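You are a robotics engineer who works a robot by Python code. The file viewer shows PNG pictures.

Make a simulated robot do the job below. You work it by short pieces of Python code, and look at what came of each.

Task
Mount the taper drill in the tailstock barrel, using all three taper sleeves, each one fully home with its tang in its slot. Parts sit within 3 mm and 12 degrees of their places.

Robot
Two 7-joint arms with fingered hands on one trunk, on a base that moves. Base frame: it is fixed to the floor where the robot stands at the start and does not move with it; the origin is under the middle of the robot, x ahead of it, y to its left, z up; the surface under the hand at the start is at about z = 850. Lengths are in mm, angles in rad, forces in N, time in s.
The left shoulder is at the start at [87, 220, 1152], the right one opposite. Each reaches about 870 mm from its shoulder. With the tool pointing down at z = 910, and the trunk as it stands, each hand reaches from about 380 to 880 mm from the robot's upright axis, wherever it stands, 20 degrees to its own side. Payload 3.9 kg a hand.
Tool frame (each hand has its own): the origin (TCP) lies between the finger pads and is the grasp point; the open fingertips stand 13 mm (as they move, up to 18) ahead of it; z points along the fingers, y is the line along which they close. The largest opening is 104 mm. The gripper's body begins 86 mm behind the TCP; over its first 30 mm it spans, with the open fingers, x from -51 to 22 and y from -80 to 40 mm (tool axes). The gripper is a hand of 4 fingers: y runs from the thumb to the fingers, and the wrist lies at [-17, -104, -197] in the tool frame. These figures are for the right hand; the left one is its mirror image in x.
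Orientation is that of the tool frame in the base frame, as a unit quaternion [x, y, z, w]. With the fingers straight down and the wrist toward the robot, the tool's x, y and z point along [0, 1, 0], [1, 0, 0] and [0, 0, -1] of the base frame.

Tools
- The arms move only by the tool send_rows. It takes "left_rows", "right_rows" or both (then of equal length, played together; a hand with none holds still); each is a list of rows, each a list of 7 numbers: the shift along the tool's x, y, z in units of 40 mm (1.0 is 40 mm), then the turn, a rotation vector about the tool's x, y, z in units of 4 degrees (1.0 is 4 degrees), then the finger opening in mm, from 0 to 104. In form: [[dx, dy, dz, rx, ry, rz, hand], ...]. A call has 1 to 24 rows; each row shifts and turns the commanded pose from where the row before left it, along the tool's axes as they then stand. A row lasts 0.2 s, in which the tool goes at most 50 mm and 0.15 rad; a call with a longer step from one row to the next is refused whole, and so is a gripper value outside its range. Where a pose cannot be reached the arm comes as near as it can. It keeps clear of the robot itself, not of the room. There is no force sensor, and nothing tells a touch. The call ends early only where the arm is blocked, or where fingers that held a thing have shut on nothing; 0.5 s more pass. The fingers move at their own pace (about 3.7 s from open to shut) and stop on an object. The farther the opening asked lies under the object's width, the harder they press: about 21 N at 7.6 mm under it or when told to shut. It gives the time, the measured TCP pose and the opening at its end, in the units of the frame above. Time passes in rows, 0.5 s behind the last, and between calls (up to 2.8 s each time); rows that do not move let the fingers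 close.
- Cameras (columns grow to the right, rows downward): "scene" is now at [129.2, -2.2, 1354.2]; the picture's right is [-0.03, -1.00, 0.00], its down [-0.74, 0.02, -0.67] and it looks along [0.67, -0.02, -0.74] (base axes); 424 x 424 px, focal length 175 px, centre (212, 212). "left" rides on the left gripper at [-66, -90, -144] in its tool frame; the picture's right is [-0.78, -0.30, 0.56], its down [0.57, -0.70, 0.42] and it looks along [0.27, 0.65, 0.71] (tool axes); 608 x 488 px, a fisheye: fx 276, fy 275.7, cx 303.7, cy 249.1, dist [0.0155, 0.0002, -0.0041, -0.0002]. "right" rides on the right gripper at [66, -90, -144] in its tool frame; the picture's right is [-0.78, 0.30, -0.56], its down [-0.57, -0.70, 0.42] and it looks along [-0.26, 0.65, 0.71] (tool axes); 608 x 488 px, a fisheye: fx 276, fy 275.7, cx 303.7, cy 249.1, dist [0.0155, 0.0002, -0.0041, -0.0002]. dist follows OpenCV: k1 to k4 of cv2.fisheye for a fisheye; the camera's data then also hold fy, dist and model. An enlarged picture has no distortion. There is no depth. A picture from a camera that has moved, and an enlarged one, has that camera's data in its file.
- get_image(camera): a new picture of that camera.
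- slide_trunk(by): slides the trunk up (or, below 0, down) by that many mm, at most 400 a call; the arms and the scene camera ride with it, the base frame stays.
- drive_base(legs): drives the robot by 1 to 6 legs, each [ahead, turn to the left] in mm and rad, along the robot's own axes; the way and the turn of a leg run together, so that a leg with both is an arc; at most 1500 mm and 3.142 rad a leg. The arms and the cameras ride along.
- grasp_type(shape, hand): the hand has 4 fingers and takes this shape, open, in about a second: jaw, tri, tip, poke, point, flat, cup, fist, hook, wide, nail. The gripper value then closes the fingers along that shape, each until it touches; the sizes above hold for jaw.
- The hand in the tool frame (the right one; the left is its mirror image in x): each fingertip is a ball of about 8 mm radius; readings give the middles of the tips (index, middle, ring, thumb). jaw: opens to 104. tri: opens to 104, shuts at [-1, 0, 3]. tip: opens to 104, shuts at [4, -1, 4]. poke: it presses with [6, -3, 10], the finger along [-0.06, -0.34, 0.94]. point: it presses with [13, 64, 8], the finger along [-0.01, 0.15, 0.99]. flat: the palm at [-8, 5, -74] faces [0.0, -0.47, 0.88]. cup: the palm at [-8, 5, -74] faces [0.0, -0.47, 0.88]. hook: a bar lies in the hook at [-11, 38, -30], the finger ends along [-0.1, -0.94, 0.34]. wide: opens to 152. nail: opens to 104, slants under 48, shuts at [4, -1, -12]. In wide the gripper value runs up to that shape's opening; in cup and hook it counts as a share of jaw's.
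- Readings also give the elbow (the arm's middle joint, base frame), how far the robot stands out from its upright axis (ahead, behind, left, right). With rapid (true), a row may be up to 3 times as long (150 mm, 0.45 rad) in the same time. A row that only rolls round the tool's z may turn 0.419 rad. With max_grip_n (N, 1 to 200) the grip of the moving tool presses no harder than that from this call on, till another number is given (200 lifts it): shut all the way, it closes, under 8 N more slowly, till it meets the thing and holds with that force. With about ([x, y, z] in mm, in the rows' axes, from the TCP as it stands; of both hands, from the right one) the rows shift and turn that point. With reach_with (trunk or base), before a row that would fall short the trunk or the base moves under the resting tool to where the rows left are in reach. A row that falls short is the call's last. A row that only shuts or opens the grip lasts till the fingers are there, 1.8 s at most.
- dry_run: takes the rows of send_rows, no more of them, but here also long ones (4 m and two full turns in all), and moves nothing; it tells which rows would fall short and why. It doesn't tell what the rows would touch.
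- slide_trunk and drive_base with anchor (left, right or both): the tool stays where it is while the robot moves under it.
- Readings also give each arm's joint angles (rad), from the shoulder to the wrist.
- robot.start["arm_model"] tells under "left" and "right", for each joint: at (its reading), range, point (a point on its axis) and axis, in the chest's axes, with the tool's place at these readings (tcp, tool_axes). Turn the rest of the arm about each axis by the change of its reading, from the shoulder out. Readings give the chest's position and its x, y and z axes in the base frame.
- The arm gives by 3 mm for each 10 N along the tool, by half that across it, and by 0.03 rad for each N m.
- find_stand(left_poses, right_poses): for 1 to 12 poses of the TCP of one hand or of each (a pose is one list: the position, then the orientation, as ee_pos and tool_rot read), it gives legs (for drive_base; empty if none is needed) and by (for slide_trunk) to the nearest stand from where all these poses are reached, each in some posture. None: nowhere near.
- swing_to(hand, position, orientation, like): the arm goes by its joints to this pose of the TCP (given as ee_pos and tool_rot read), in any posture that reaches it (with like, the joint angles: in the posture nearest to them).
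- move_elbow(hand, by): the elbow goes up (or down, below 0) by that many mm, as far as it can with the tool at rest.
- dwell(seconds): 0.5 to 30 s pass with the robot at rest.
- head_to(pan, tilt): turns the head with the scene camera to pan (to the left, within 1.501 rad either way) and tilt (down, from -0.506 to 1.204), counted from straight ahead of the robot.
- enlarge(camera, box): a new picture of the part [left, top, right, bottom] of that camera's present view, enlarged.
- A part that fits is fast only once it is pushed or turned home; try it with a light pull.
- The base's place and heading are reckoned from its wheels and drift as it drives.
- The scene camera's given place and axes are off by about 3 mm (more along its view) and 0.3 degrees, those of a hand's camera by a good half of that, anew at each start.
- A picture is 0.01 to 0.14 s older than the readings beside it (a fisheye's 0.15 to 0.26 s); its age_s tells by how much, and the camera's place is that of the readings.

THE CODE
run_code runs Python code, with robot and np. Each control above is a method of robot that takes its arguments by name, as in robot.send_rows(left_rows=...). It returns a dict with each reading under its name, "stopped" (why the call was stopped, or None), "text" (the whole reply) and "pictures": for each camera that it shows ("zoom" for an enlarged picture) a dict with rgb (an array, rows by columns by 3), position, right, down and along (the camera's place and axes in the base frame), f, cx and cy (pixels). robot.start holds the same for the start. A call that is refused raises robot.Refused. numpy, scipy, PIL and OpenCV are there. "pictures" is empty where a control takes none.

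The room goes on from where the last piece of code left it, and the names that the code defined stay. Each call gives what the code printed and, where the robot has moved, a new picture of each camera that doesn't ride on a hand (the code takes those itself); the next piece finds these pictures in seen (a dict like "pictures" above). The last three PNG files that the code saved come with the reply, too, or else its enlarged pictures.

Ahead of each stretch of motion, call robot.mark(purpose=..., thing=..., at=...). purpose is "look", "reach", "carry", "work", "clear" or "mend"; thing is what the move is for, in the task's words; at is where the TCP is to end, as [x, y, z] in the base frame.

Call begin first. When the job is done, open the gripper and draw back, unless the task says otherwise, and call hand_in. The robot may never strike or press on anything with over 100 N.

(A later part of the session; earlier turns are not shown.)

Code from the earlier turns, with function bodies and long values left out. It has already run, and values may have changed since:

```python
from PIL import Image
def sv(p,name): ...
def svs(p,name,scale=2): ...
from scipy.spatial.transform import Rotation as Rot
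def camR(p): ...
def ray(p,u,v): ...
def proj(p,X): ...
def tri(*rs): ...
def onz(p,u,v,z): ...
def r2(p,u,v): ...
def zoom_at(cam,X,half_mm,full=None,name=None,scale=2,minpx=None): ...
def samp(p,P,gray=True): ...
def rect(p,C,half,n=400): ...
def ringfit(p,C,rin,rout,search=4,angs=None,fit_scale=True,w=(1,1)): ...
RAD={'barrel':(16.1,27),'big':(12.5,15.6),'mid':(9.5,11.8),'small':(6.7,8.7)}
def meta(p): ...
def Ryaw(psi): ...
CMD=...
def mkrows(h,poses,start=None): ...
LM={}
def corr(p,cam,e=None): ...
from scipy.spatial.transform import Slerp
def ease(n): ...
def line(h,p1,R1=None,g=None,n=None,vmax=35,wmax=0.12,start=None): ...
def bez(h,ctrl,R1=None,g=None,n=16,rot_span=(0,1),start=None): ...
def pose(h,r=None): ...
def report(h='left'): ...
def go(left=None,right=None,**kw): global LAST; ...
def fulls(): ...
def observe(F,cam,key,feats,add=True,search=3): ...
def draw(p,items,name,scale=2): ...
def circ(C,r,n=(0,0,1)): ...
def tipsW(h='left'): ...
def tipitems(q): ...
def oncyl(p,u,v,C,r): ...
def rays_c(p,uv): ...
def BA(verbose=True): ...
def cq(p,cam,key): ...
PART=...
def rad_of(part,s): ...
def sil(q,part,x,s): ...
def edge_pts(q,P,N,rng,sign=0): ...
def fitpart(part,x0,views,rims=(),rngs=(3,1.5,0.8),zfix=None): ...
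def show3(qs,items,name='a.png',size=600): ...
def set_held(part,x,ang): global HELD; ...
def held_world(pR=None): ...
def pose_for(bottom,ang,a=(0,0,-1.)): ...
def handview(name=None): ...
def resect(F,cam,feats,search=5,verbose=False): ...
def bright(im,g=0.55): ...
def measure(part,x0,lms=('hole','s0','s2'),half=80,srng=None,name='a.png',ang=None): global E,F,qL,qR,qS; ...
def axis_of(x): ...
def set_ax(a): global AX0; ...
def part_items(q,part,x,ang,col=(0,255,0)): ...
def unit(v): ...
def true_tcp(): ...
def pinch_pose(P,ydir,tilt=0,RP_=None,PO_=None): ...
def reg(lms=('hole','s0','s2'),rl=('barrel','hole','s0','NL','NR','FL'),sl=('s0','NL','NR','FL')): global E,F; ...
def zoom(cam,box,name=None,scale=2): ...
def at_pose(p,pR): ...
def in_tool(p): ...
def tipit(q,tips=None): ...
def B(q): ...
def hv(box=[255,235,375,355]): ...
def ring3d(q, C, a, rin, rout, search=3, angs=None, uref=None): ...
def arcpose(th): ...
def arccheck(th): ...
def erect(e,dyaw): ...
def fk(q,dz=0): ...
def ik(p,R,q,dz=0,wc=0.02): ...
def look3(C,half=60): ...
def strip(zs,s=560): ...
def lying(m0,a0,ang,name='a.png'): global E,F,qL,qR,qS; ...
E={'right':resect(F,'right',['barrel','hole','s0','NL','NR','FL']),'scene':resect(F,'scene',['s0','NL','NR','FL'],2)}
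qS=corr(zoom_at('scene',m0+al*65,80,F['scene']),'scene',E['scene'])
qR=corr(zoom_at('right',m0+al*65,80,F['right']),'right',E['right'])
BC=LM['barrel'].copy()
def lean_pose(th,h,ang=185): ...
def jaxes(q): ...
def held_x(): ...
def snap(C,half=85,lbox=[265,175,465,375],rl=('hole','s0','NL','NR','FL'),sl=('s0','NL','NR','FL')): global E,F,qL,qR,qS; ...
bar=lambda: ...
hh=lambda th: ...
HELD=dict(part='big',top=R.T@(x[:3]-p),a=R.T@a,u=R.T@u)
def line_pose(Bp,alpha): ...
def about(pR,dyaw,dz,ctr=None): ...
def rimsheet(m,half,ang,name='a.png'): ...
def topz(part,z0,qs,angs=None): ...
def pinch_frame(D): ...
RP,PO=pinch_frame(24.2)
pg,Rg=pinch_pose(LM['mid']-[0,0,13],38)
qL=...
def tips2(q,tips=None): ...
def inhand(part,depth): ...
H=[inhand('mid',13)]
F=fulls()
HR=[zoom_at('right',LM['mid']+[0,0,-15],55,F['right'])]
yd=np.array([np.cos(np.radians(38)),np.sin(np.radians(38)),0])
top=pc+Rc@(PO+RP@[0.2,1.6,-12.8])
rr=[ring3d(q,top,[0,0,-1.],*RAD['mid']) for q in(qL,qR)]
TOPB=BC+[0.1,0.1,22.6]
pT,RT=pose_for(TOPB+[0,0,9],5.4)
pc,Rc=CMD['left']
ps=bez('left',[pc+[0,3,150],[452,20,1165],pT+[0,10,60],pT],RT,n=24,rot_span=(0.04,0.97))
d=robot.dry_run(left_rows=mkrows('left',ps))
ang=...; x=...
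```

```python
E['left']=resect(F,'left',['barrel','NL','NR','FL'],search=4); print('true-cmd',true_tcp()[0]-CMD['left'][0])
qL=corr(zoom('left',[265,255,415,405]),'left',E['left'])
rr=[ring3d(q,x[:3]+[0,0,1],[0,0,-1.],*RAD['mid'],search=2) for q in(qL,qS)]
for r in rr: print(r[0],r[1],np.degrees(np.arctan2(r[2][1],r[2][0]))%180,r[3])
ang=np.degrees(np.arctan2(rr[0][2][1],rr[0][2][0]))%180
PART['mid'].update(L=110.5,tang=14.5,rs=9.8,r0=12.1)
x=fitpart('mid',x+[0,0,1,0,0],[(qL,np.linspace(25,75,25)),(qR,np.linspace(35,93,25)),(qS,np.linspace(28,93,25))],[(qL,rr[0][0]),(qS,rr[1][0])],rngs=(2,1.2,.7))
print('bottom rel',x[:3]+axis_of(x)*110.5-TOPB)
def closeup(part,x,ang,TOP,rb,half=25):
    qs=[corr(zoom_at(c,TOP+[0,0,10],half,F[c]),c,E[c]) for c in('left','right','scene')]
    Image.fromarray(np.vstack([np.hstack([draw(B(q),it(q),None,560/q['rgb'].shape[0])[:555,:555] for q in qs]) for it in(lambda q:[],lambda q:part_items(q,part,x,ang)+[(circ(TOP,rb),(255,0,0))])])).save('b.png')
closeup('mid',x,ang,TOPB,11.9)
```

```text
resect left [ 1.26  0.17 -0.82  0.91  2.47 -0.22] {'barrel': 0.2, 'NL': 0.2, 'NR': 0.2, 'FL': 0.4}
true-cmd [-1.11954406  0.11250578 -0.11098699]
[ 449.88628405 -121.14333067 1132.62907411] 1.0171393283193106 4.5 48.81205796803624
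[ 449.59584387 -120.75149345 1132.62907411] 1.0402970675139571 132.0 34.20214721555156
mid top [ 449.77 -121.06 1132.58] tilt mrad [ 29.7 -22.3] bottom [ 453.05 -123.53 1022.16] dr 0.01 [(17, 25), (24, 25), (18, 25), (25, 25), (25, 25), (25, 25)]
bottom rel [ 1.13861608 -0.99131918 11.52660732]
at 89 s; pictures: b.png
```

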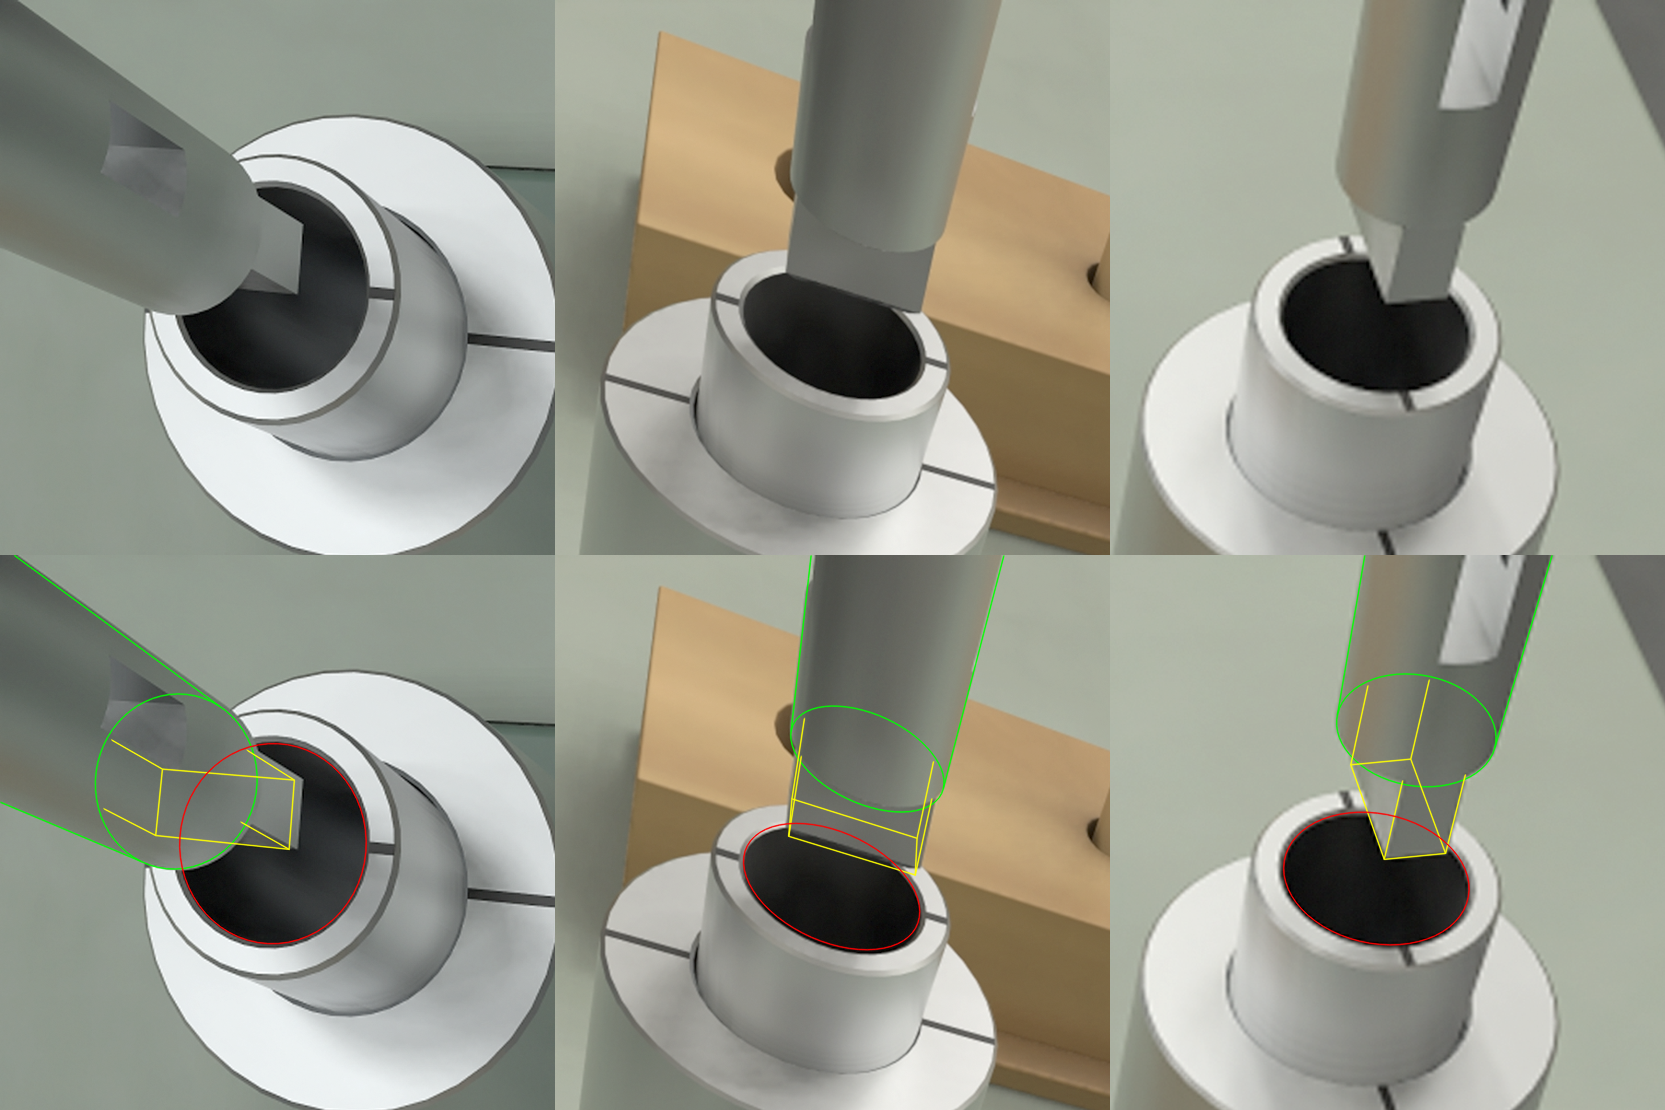

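```python
set_held('mid',x,ang)
def insert_path(TOP,ang,top_above,n):
    L=PART[HELD['part']]['L']; pc,Rc=CMD['left']; b0=pc+Rc@(HELD['top']+HELD['a']*L)
    pE,RE=pose_for(TOP+[0,0,top_above-L],ang); sl=Slerp([0,1],Rot.from_matrix([Rc,RE])); h0=b0[2]-TOP[2]; out=[]
    for e in ease(n):
        h=h0+(top_above-L-h0)*e; f=min(1,(h0-h)/(h0-2)); R=sl(f).as_matrix()
        b=np.r_[b0[:2]+(TOP[:2]-b0[:2])*f,TOP[2]+h]; out.append((b-R@(HELD['top']+HELD['a']*L),R,0))
    return out
ps=insert_path(TOPB,5.4,23.5,16)
robot.mark(purpose='carry',thing='middle taper sleeve',at=[float(v) for v in ps[-1][0]])
go(ps)
H.append(inhand('mid',13))
x,ang=held_world()
snap(TOPB+[0,0,15],35,[265,255,385,375],rl=('barrel','s0','hole','NL','NR','FL'),sl=('NL','NR','FL'))
show3([B(qL),B(qR),B(qS)],lambda q:[(circ(x[:3],12.1),(0,255,0))])
```

```text
held {'part': 'mid', 'top': array([ -5.09 ,  -0.766, -10.406]), 'a': array([-0.004, -0.027,  1.   ]), 'u': array([0.835, 0.55 , 0.018])}
left t 92.5 pos [ 456.2 -119.2 1022.5] err [-0.36  0.93 -1.27] rot err deg [ 0.16 -0.14 -0.17] grip 18.0 tips [[-7.5, 16.1, 4.3], [10.7, -1.7, -57.3], [30.4, -4.8, -64.9], [-0.8, -15.8, 2.8]] stopped None
rim in pinch frame [ -0.27   0.61 -13.  ] scale 1.017 by scale [ -1.64  -0.68 -15.21] line 72.4 36
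resect right [-0.4   0.23  0.75 -1.97 -0.36 -1.37] {'barrel': 0.4, 's0': 0.3, 'hole': 0.1, 'NL': 0.1, 'NR': 0.8, 'FL': 0.3}
resect scene [-0.    0.   -0.   -0.   -0.02 -0.  ] {'NL': 0.2, 'NR': 0.1, 'FL': 0.2}
at 93 s; pictures: scene, a.png
```

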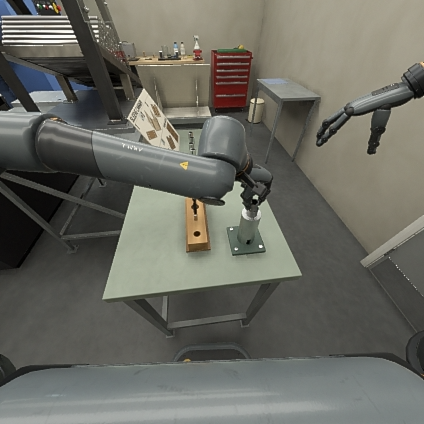

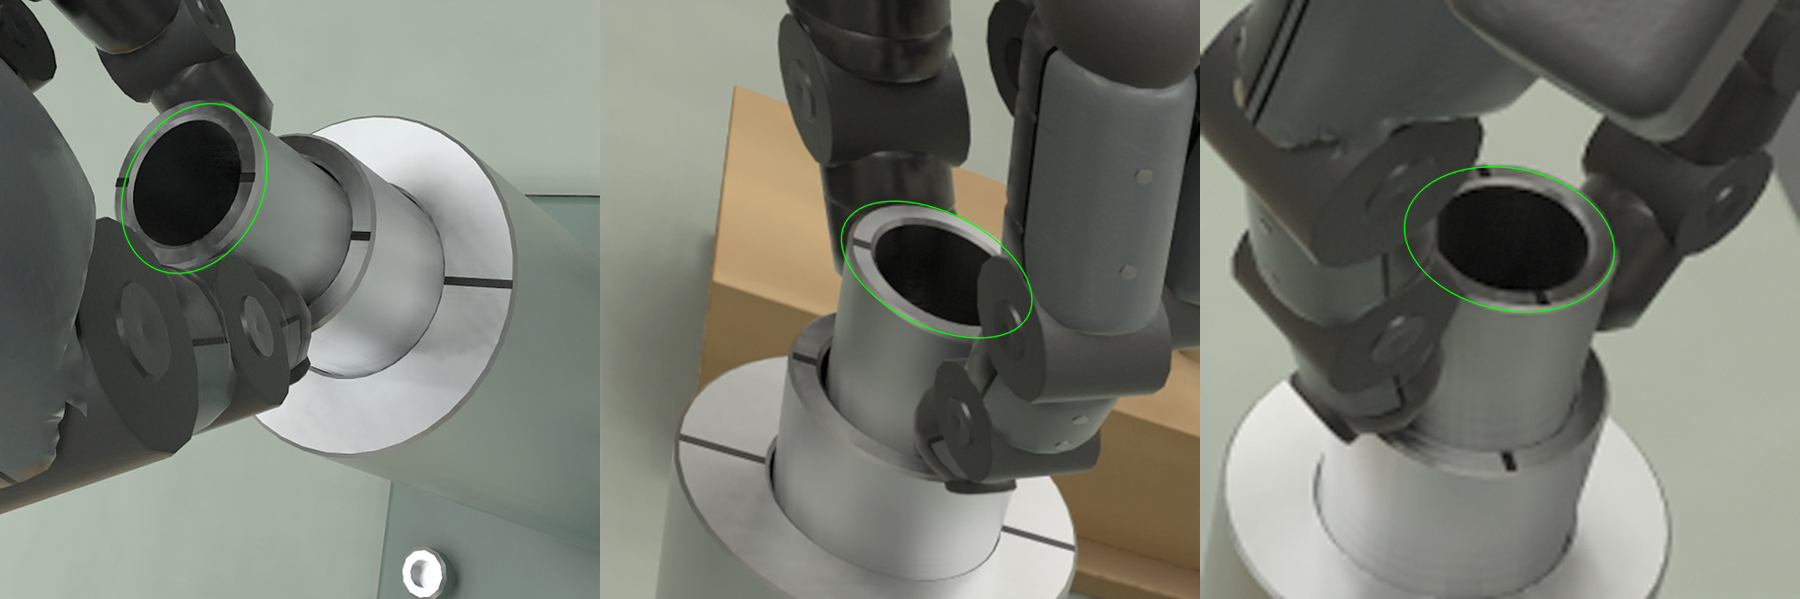

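```python
pc,Rc=CMD['left']
robot.mark(purpose='work',thing='middle taper sleeve',at=[float(pc[0]),float(pc[1]),1038.])
ph=np.r_[TOPB[:2],0]-Rc@[-3.9,-0.4,3.4]+[0.3,-0.3,0]; ph[2]=1045
ps=[(pc,Rc,31)]+line('left',ph,g=31,n=4)+[(ph,Rc,0)]
go(ps)
snap(TOPB+[0,0,15],35,[265,255,385,375],rl=('barrel','s0','hole','NL','NR','FL'),sl=('NL','NR','FL'))
E['left']=resect(F,'left',['barrel','NL','NR','FL'],search=4); print('true-cmd',true_tcp()[0]-CMD['left'][0])
show3([B(qL),B(qR),B(qS)],lambda q:[(circ(TOPB+[0,0,17.5],12.1),(0,255,0))]+tips2(q))
```

```text
left t 96.4 pos [ 455.4 -118.5 1046.1] err [-0.03  2.14  1.1 ] rot err deg [ 0.05 -0.18 -0.02] grip 0.1 tips [[-7.2, 2.5, 4.0], [11.4, -4.3, -46.0], [29.7, -7.1, -53.9], [1.6, -8.0, 2.9]] stopped None
resect right [-0.42  0.35  0.83 -1.8  -0.38 -1.13] {'barrel': 0.3, 's0': 0.3, 'hole': 0.2, 'NL': 0.1, 'NR': 0.7, 'FL': 0.3}
resect scene [-0.    0.01 -0.   -0.06 -0.01  0.01] {'NL': 0.2, 'NR': 0.2, 'FL': 0.3}
resect left [ 0.34  1.01 -0.07  0.81  1.54 -0.78] {'barrel': 0.2, 'NL': 0.5, 'NR': 0.4, 'FL': 0.3}
true-cmd [-0.78881165 -0.06541165 -0.30069623]
at 101 s; pictures: scene, a.png
```

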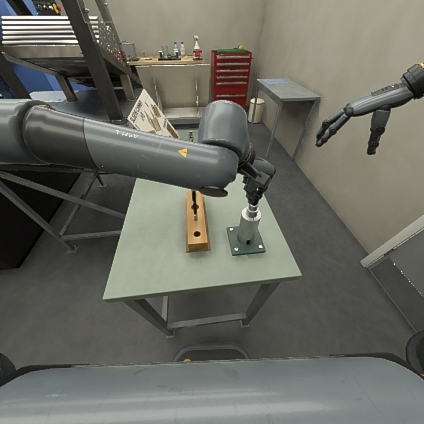

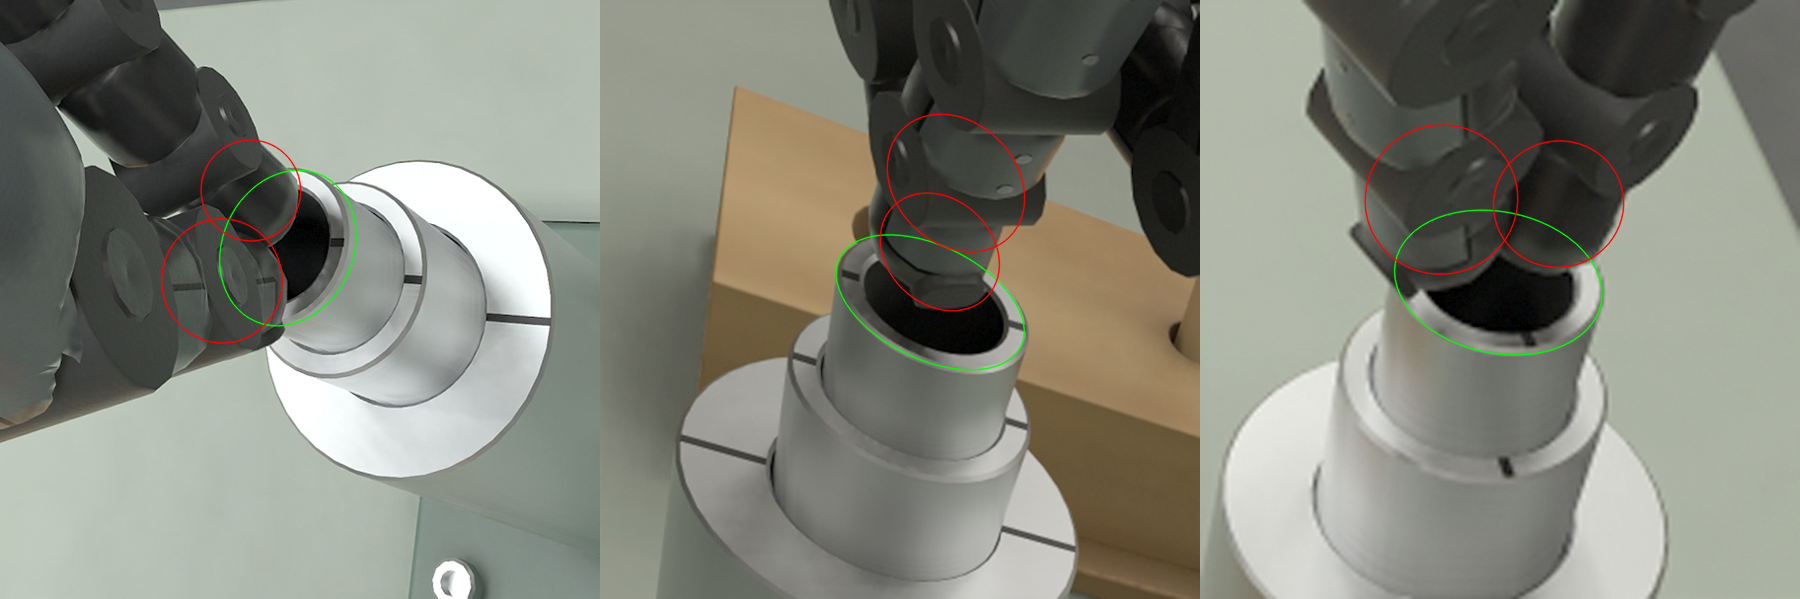

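```python
pp=ph+Rc@[-1.1,2.35,0]+[0.5,0,0]; pp[2]=1030
ps=bez('left',[np.r_[pp[:2],1043],np.r_[pp[:2],1040],pp],n=6)
go(ps)
snap(TOPB+[0,0,15],35,[265,255,385,375],rl=('barrel','s0','hole','NL','NR','FL'),sl=('NL','NR','FL'))
show3([B(qR),B(qS)],lambda q:[(circ(TOPB+[0,0,17.5],12.1),(0,255,0))],size=700)
```

```text
left t 105.0 pos [ 455.8 -123.1 1036.2] err [-0.75  0.06  6.2 ] rot err deg [ 0.02 -0.43 -0.17] grip 0.1 tips [[-6.3, -3.3, 1.3], [11.8, -3.1, -53.8], [29.2, -5.8, -62.3], [4.1, 1.2, -1.5]] stopped None
resect right [-0.17  0.51  1.15 -0.91 -3.89 -2.06] {'barrel': 0.3, 's0': 0.1, 'hole': 0.3, 'NL': 0.1, 'NR': 0.5, 'FL': 0.5}
resect scene [-0.    0.   -0.   -0.02 -0.02  0.01] {'NL': 0.0, 'NR': 0.2, 'FL': 0.2}
at 105 s; pictures: scene, a.png
```

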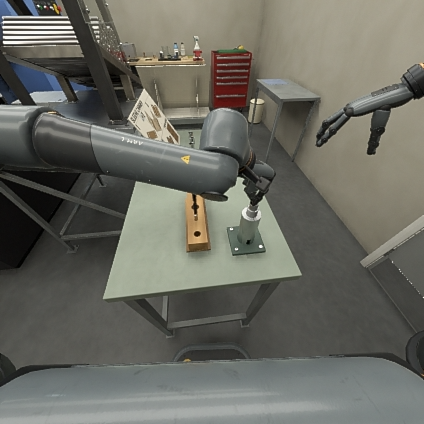

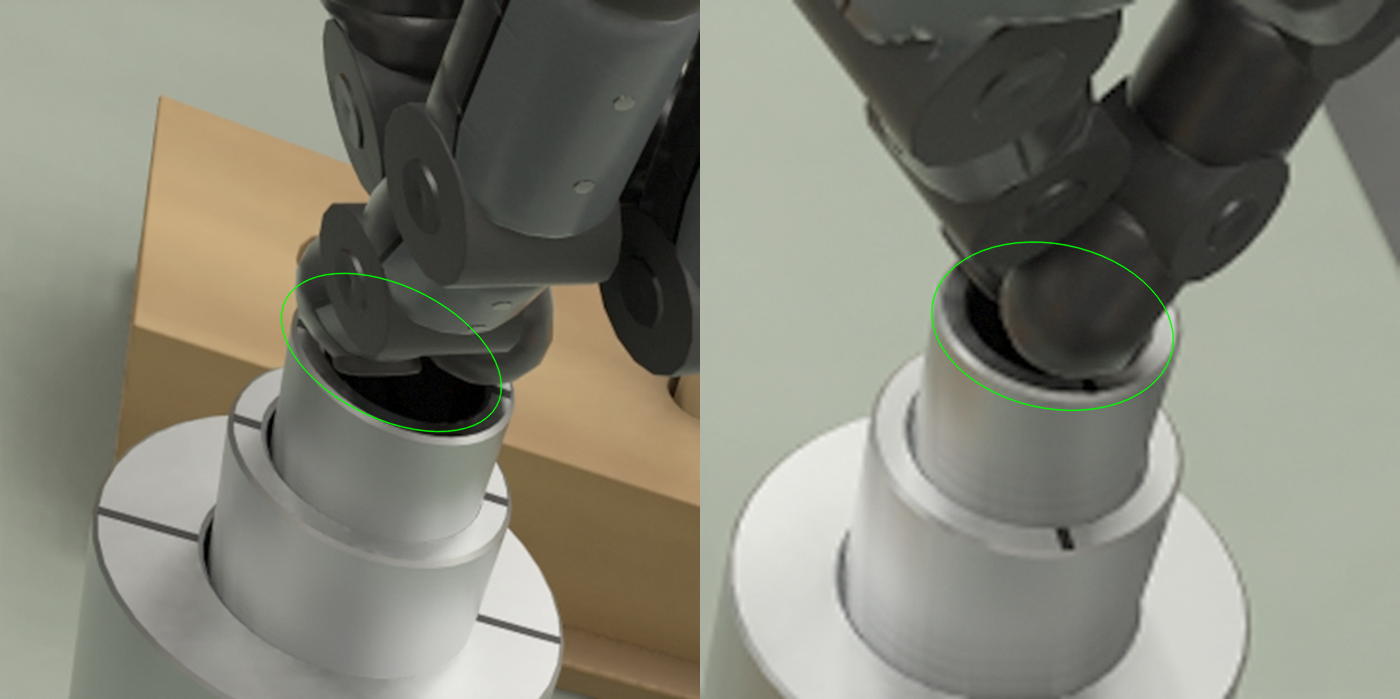

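```python
pc,Rc=CMD['left']; TOPM=TOPB+[0,0,17.8]
pq=TOPM-[0,0,8]-Rc@PO+[0.6,0,0]
robot.mark(purpose='work',thing='middle taper sleeve',at=[float(v) for v in pq])
pu=np.r_[pq[:2],1043]
ps=line('left',pu,n=3)+[(pu,Rc,31)]+line('left',pq,g=31,n=4,start=(pu,Rc))+[(pq,Rc,0)]
go(ps)
def stackviews(C,half=30):
    Fx={c:robot.get_image(camera=c)['pictures'][c] for c in('scene','right')}
    return [zoom_at(c,C,half,Fx[c]) for c in('right','scene')]
F=fulls(); A=[zoom_at(c,TOPB+[0,0,8],32,F[c]) for c in('right','scene')]; z1=inhand('mid',8)
go(line('left',pq+[0,0,3.5],n=3))
Bv=[zoom_at(c,TOPB+[0,0,8],32,F[c]) for c in('right','scene')]; z2=inhand('mid',8)
Image.fromarray(np.vstack([strip(A+[z1]),strip(Bv+[z2])])).save('a.png')
```

```text
left t 108.9 pos [ 456.9 -119.4 1023.6] err [ 0.97  0.79 -0.26] rot err deg [ 0.02 -0.07 -0.17] grip 18.5 tips [[-7.7, 17.0, 3.8], [11.4, -2.9, -50.8], [29.9, -5.8, -58.8], [2.9, -14.8, 1.5]] stopped None
rim in pinch frame [ 2.75  0.23 -8.  ] scale 1.008 by scale [ 2.08 -0.38 -9.09] line 8.4 37
left t 109.8 pos [ 457.6 -118.9 1027.6] err [1.67 1.29 0.24] rot err deg [ 0.02 -0.07 -0.17] grip 18.6 tips [[-7.7, 17.0, 3.8], [11.0, -2.8, -56.9], [30.1, -5.2, -63.8], [2.3, -17.2, 2.2]] stopped None
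rim in pinch frame [-0.44 -0.45 -8.  ] scale 0.946 by scale [ 4.24  3.91 -0.14] line 69.4 54
at 110 s; pictures: scene, a.png
```

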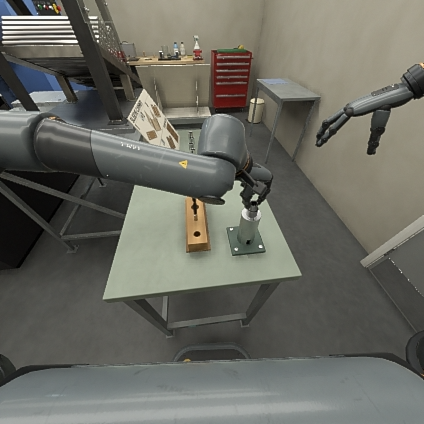

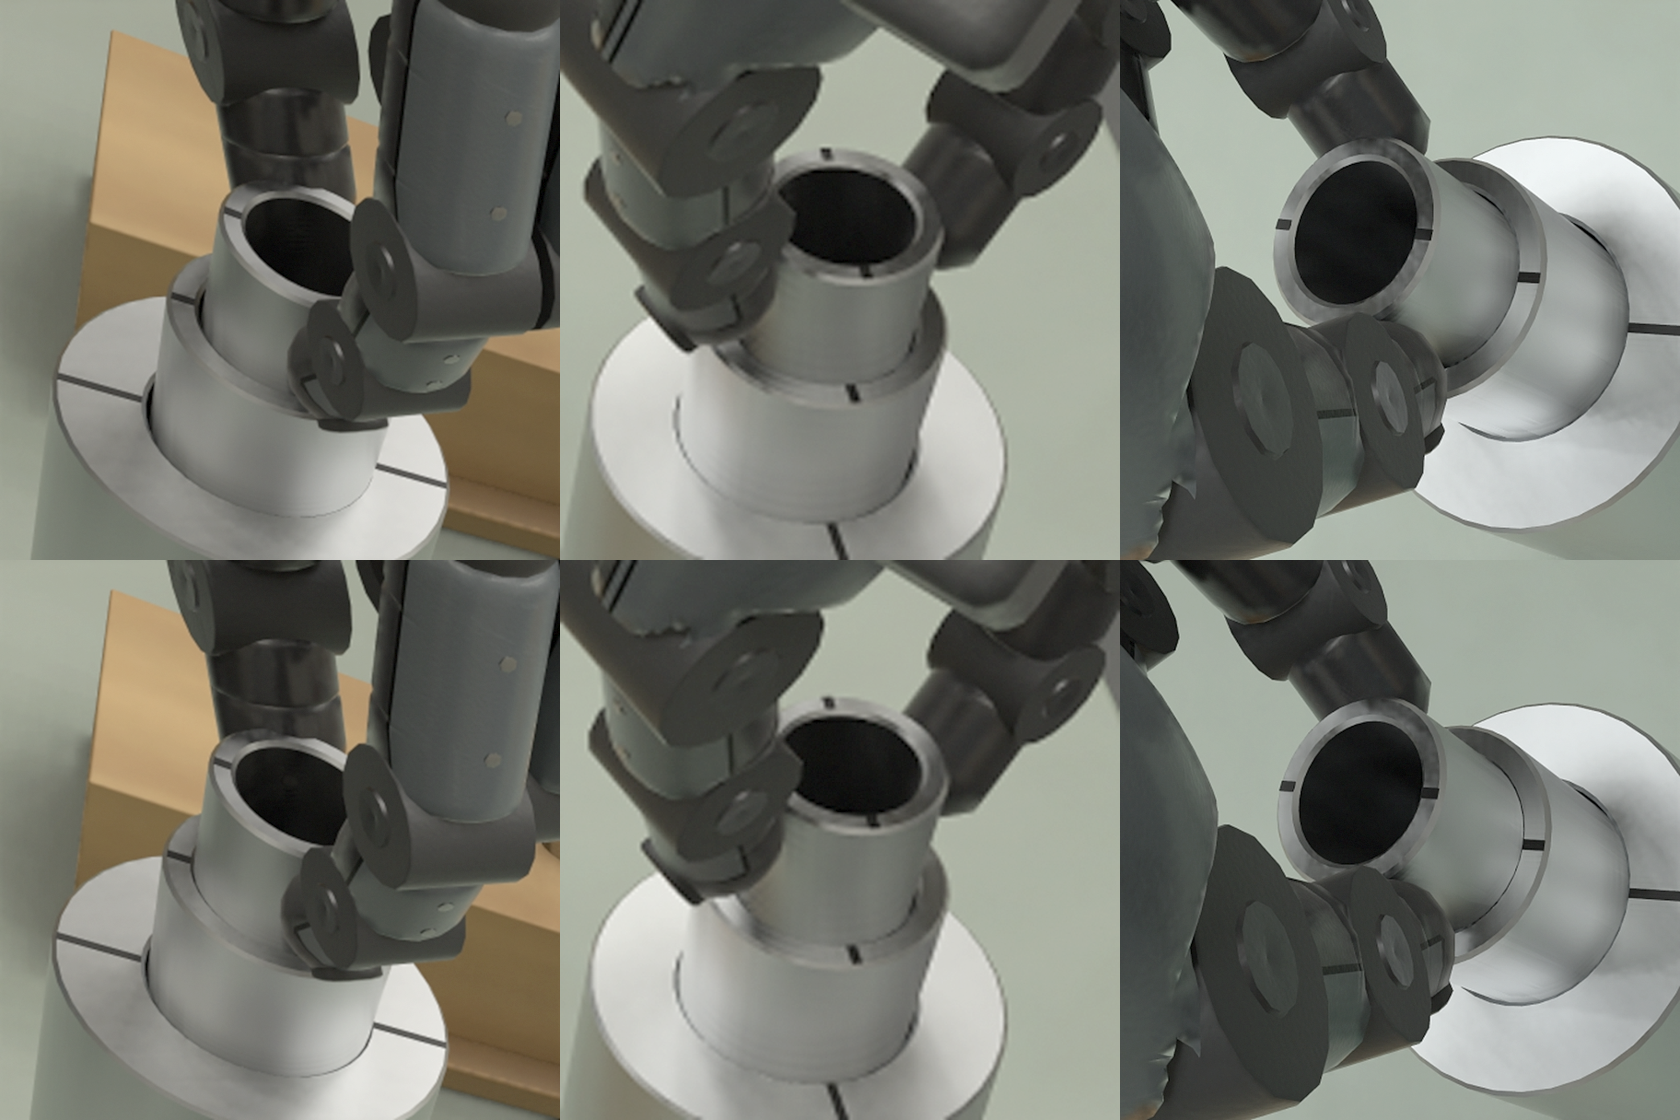

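```python
pc,Rc=CMD['left']
pd=pq+[0,0,-1.0]
go(line('left',pd,n=3)+[(pd,Rc,31)])
RP,PO=pinch_frame(18.2); print(PO,RP.round(3))
pg,Rg=pinch_pose(LM['small']-[0,0,11],-42)
robot.mark(purpose='reach',thing='small taper sleeve',at=[float(v) for v in pg])
ps=bez('left',[pd+[0,0,55],pd+[10,5,60],[600,10,1085],pg+[0,0,110],pg+[0,0,25]],Rg,g=38,n=17,rot_span=(0.05,.9))
print([p.round().tolist() for p,R,g in ps])
d=robot.dry_run(left_rows=mkrows('left',ps)); print(d['text'])
if d['text'].startswith('every row'):
    go(ps)
    snap(LM['small']+[0,0,-5],50,[265,255,405,395],rl=('barrel','s0','hole','NL','NR','FL'),sl=('barrel','NL','NR','FL'))
    E['left']=resect(F,'left',['hole','small','barrel','FL'],search=4,verbose=True); print('true-cmd',true_tcp()[0]-CMD['left'][0])
    for q in(qL,qR,qS):
        c,sc,u,ql=ring3d(q,LM['small'],[0,0,-1.],*RAD['small']); print((c-LM['small']).round(2),sc,np.degrees(np.arctan2(u[1],u[0]))%180,ql)
    x=np.r_[LM['small'],0,0]
    show3([B(qL),B(qR),B(qS)],lambda q:part_items(q,'small',x,29.3)+tips2(q,[[-9.0,26.5,4],[0,-27.3,2.8]]))
    qq=[corr(zoom_at(c,TOPB+[0,0,5],35,F[c]),c,E[c]) for c in('right','scene')]
    topz('mid',TOPM[2],qq)
    show3([B(q) for q in qq],lambda q:[(circ(TOPM,12.1),(0,255,0)),(circ(TOPB,16),(0,255,255))],'b.png',700)
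```

```text
left t 111.8 pos [ 456.6 -119.5 1022.9] err [0.67 0.69 0.04] rot err deg [ 0.02 -0.07 -0.17] grip 31.0 tips [[-8.8, 22.1, 4.3], [10.5, -3.1, -46.6], [30.7, -7.3, -54.2], [-0.3, -24.0, 3.0]] stopped None
[-4.03625 -0.4      3.4    ] [[ 0.959 -0.282  0.01 ]
 [ 0.282  0.959 -0.034]
 [-0.     0.035  0.999]]
[[456.0, -120.0, 1026.0], [456.0, -120.0, 1035.0], [459.0, -118.0, 1049.0], [468.0, -110.0, 1063.0], [484.0, -95.0, 1070.0], [503.0, -78.0, 1074.0], [523.0, -58.0, 1074.0], [544.0, -37.0, 1071.0], [565.0, -16.0, 1066.0], [585.0, 5.0, 1058.0], [602.0, 24.0, 1046.0], [615.0, 40.0, 1031.0], [624.0, 50.0, 1012.0], [627.0, 55.0, 994.0], [629.0, 57.0, 980.0], [629.0, 57.0, 971.0], [629.0, 57.0, 968.0]]
every row is in reach
left fingertips at the last pose, as now bent (base frame): [[645.0, 40.0, 965.0], [629.0, 70.0, 1013.0], [634.0, 89.0, 1021.0], [608.0, 68.0, 964.0]]
left t 115.4 pos [629.3  57.1 968.4] err [0.33 0.17 0.44] rot err deg [-0.06  0.06  0.03] grip 36.1 tips [[-9.0, 26.0, 4.1], [10.3, -2.5, -45.9], [30.7, -7.3, -54.2], [-0.1, -26.9, 2.9]] stopped None
resect right [ 0.14 -0.44  0.58 -2.46 -0.21 -2.61] {'barrel': 0.8, 's0': 0.3, 'hole': 0.1, 'NL': 0.1, 'NR': 0.9, 'FL': 0.4}
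resect scene [ 0.   -0.02 -0.01  0.06  0.   -0.01] {'barrel': 1.0, 'NL': 0.2, 'NR': 0.4, 'FL': 0.3}
left hole [-0.53  1.12  0.  ] 0.991 80
left small [-1.18  0.93  0.  ] 0.977 183
left barrel [-3.96 -3.64  0.  ] 1.001 0
left FL [1.71 3.93 0.  ] 0.775 48
resect left [-0.3  -1.42 -0.79  0.65 -0.02 -1.11] {'hole': 0.2, 'small': 0.5}
true-cmd [ 0.60924109 -1.14001238  0.4183615 ]
[-0.95  1.09  0.  ] 0.9952500412832566 29.999999999999996 163.08890242529617
[-0.24 -0.72  0.  ] 0.9259786503245371 25.75 68.66621961332973
[0.12 0.02 0.  ] 0.9987126229530672 29.999999999999996 131.9442269822818
mid proud of barrel 40.8 off-axis [ 0.02 -0.  ] scale 1.001 line 4.2 163
mid proud of barrel 40.42 off-axis [0.12 0.32] scale 0.997 line 4.0 153
at 115 s; pictures: scene, a.png, b.png
```

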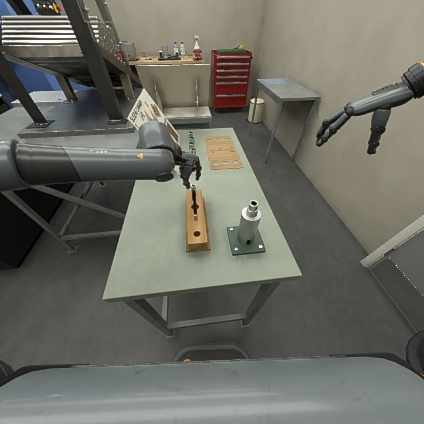

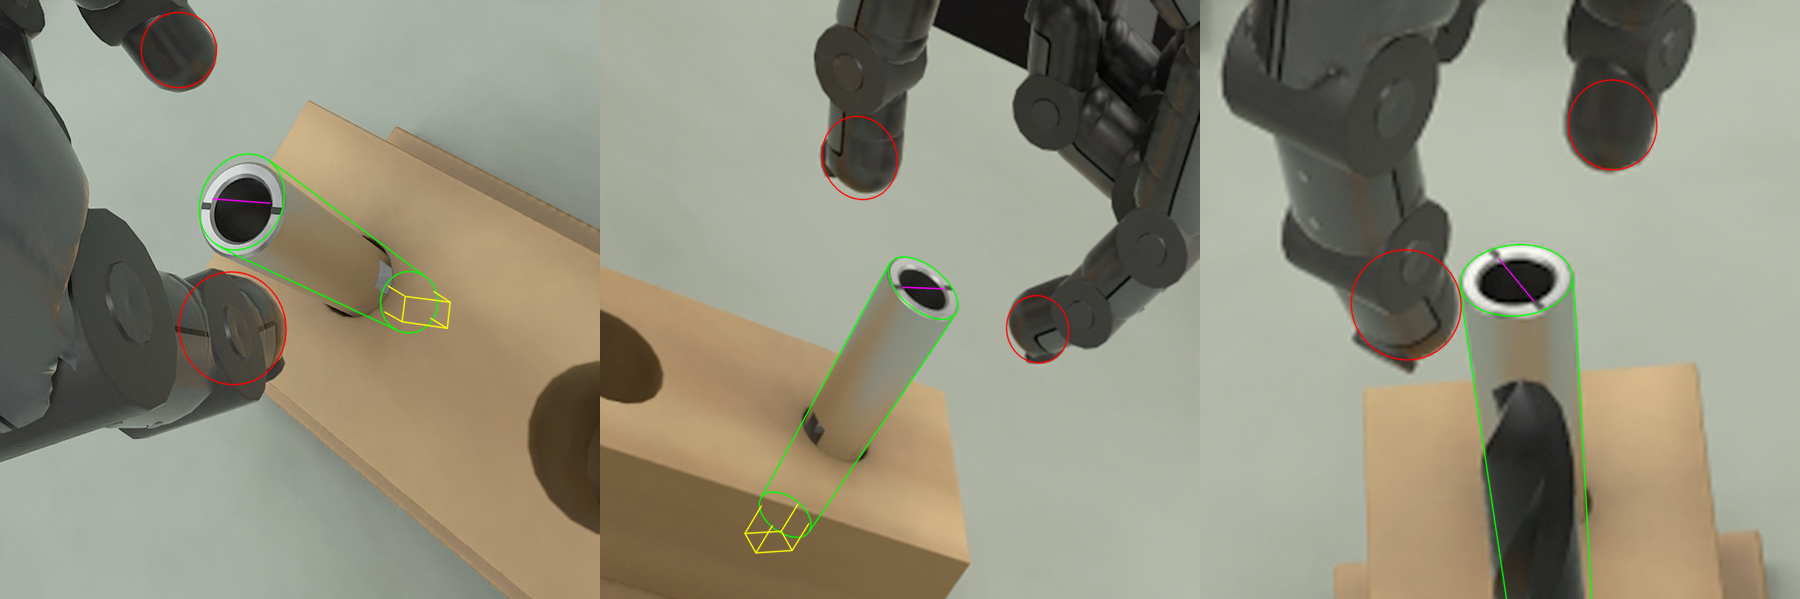

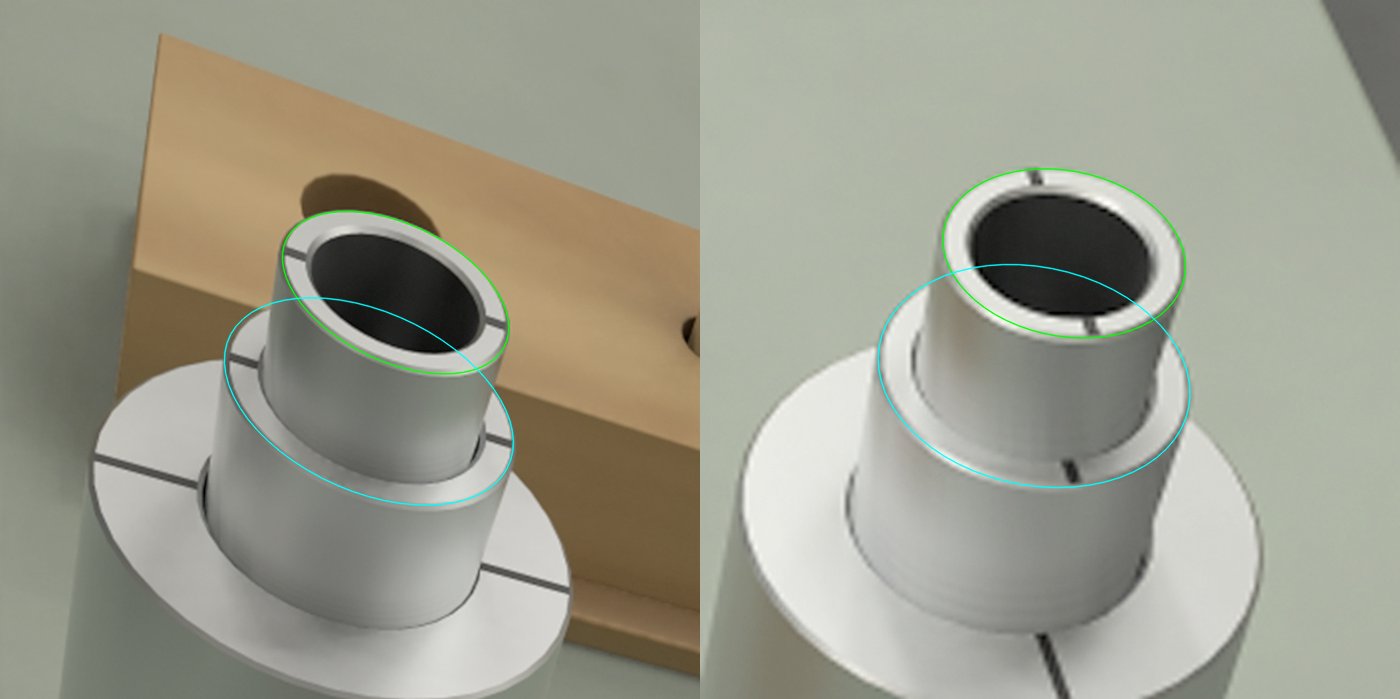

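```python
TOPM=BC+[0.1,0.15,40.55]
CMD['left'][0]=CMD['left'][0]+[0.4,-0.6,0.3]
ps=line('left',pg,g=27,n=4); ps+=[(pg,Rg,0)]
go(ps)
H=[inhand('small',11)]; HR=[zoom_at('right',LM['small']+[0,0,-10],50,F['right'])]
LAST=robot.dwell(seconds=1.5); report()
H.append(inhand('small',11)); HR.append(zoom_at('right',LM['small']+[0,0,-10],50,F['right']))
Image.fromarray(np.vstack([strip(H),strip(HR)])).save('a.png')
```

```text
left t 117.8 pos [630.6  57.9 942.4] err [ 1.63  0.97 -0.56] rot err deg [-0.   -0.03  0.03] grip 11.1 tips [[-7.8, 11.9, 4.2], [11.2, -2.7, -51.4], [30.1, -7.7, -59.1], [4.4, -12.4, 1.6]] stopped None
rim in pinch frame [  0.61  -0.17 -11.  ] scale 1.031 by scale [ -2.02  -2.42 -15.1 ] line 150.6 50
left t 119.3 pos [630.7  58.2 942.4] err [ 1.73  1.27 -0.56] rot err deg [-0.   -0.03  0.03] grip 10.1 tips [[-8.3, 13.0, 4.1], [11.1, -2.4, -55.4], [30.1, -5.6, -63.7], [1.1, -13.0, 2.8]] stopped None
rim in pinch frame [ -0.25  -0.88 -11.  ] scale 1.048 by scale [ -4.16  -4.22 -17.14] line 165.6 51
at 119 s; pictures: scene, a.png
```

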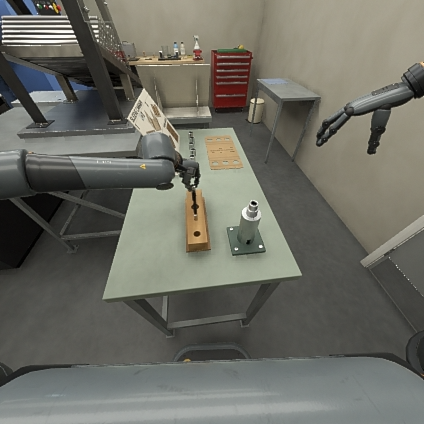

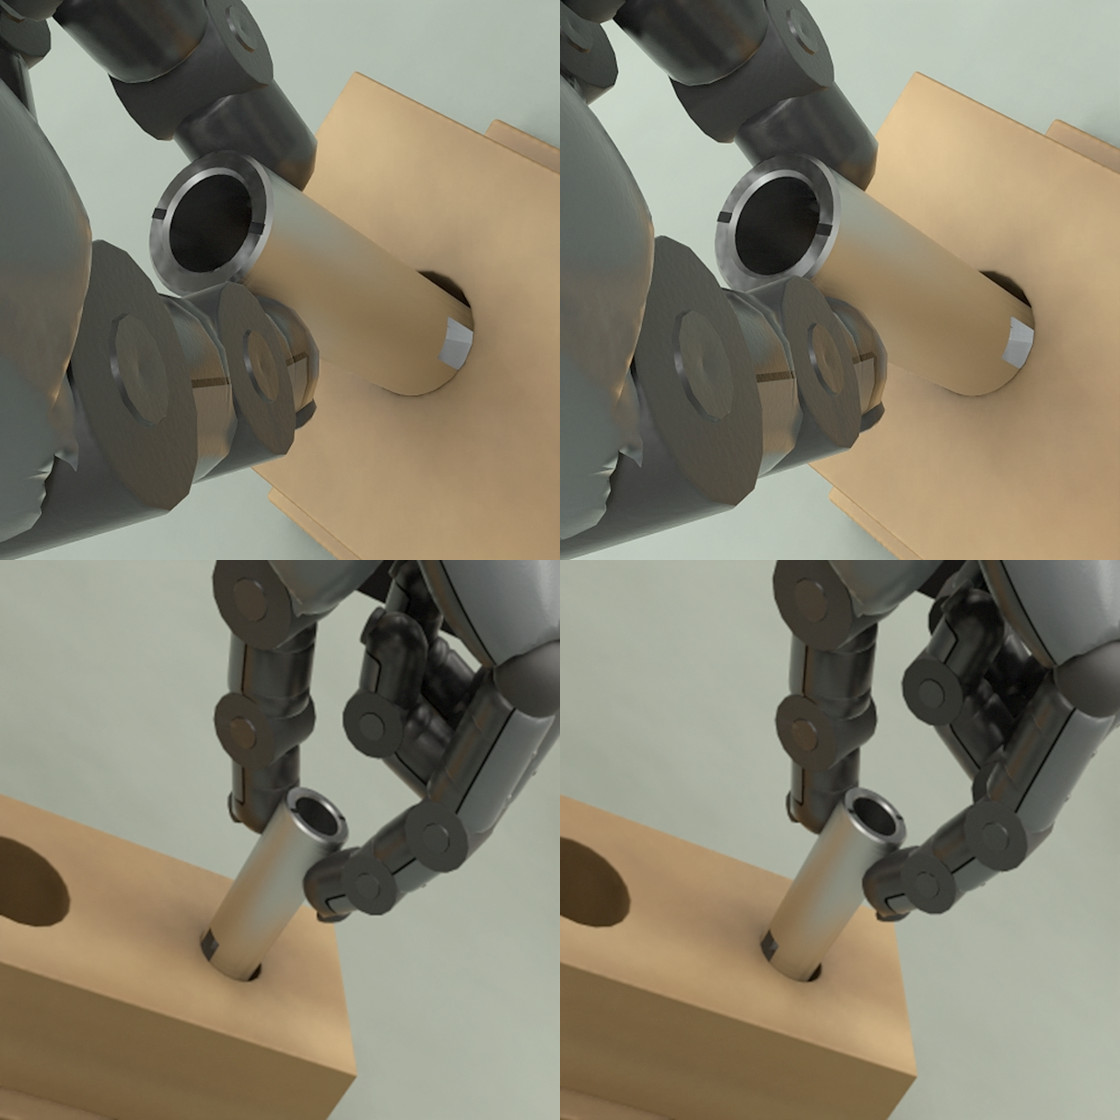

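```python
robot.mark(purpose='carry',thing='small taper sleeve',at=[455,-120,1040])
yd=np.array([np.cos(np.radians(-42)),np.sin(np.radians(-42)),0])
go(line('left',pg+yd*1.5+[0,0,35],n=7))
H.append(inhand('small',11)); HR.append(zoom_at('right',LM['small']+[0,0,-10],50,F['right']))
Image.fromarray(np.vstack([strip(H[-2:])])).save('b.png')
pc,Rc=CMD['left']; top=pc+Rc@(PO+RP@[0,0,-11])
snap(top-[0,0,45],55,[265,255,405,395],rl=('barrel','s0','hole','NL','NR','FL'))
rr=[ring3d(q,top,[0,0,-1.],*RAD['small']) for q in(qL,qR)]
x=fitpart('small',[*top,-20,20],[(qL,np.linspace(25,75,25)),(qR,np.linspace(22,75,25)),(qS,np.linspace(22,65,25))],[(qL,rr[0][0]),(qR,rr[1][0])])
show3([B(qL),B(qR),B(qS)],lambda q:part_items(q,'small',x,27))
```

```text
left t 121.1 pos [631.   57.1 977.4] err [ 0.91  1.17 -0.56] rot err deg [-0.   -0.03  0.03] grip 10.4 tips [[-8.3, 13.0, 4.1], [10.8, -2.1, -56.7], [29.0, -4.0, -63.1], [-0.7, -13.8, 2.9]] stopped None
rim in pinch frame [ -0.73  -0.21 -11.  ] scale 0.911 by scale [7.55 6.97 2.1 ] line 75.4 55
resect right [ 0.15 -0.17  0.63 -2.29 -0.2  -2.48] {'barrel': 0.7, 's0': 0.3, 'hole': 0.2, 'NL': 0.1, 'NR': 0.9, 'FL': 0.4}
resect scene [-0.01  0.01 -0.   -0.03 -0.05  0.02] {'NL': 0.1, 'NR': 0.3, 'FL': 0.3}
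small top [626.71  51.52 984.67] tilt mrad [-0.  -7.7] bottom [626.71  50.81 892.67] dr -0.09 [(1, 23), (4, 25), (25, 25), (25, 25), (15, 25), (11, 25)]
at 121 s; pictures: scene, b.png, a.png
```

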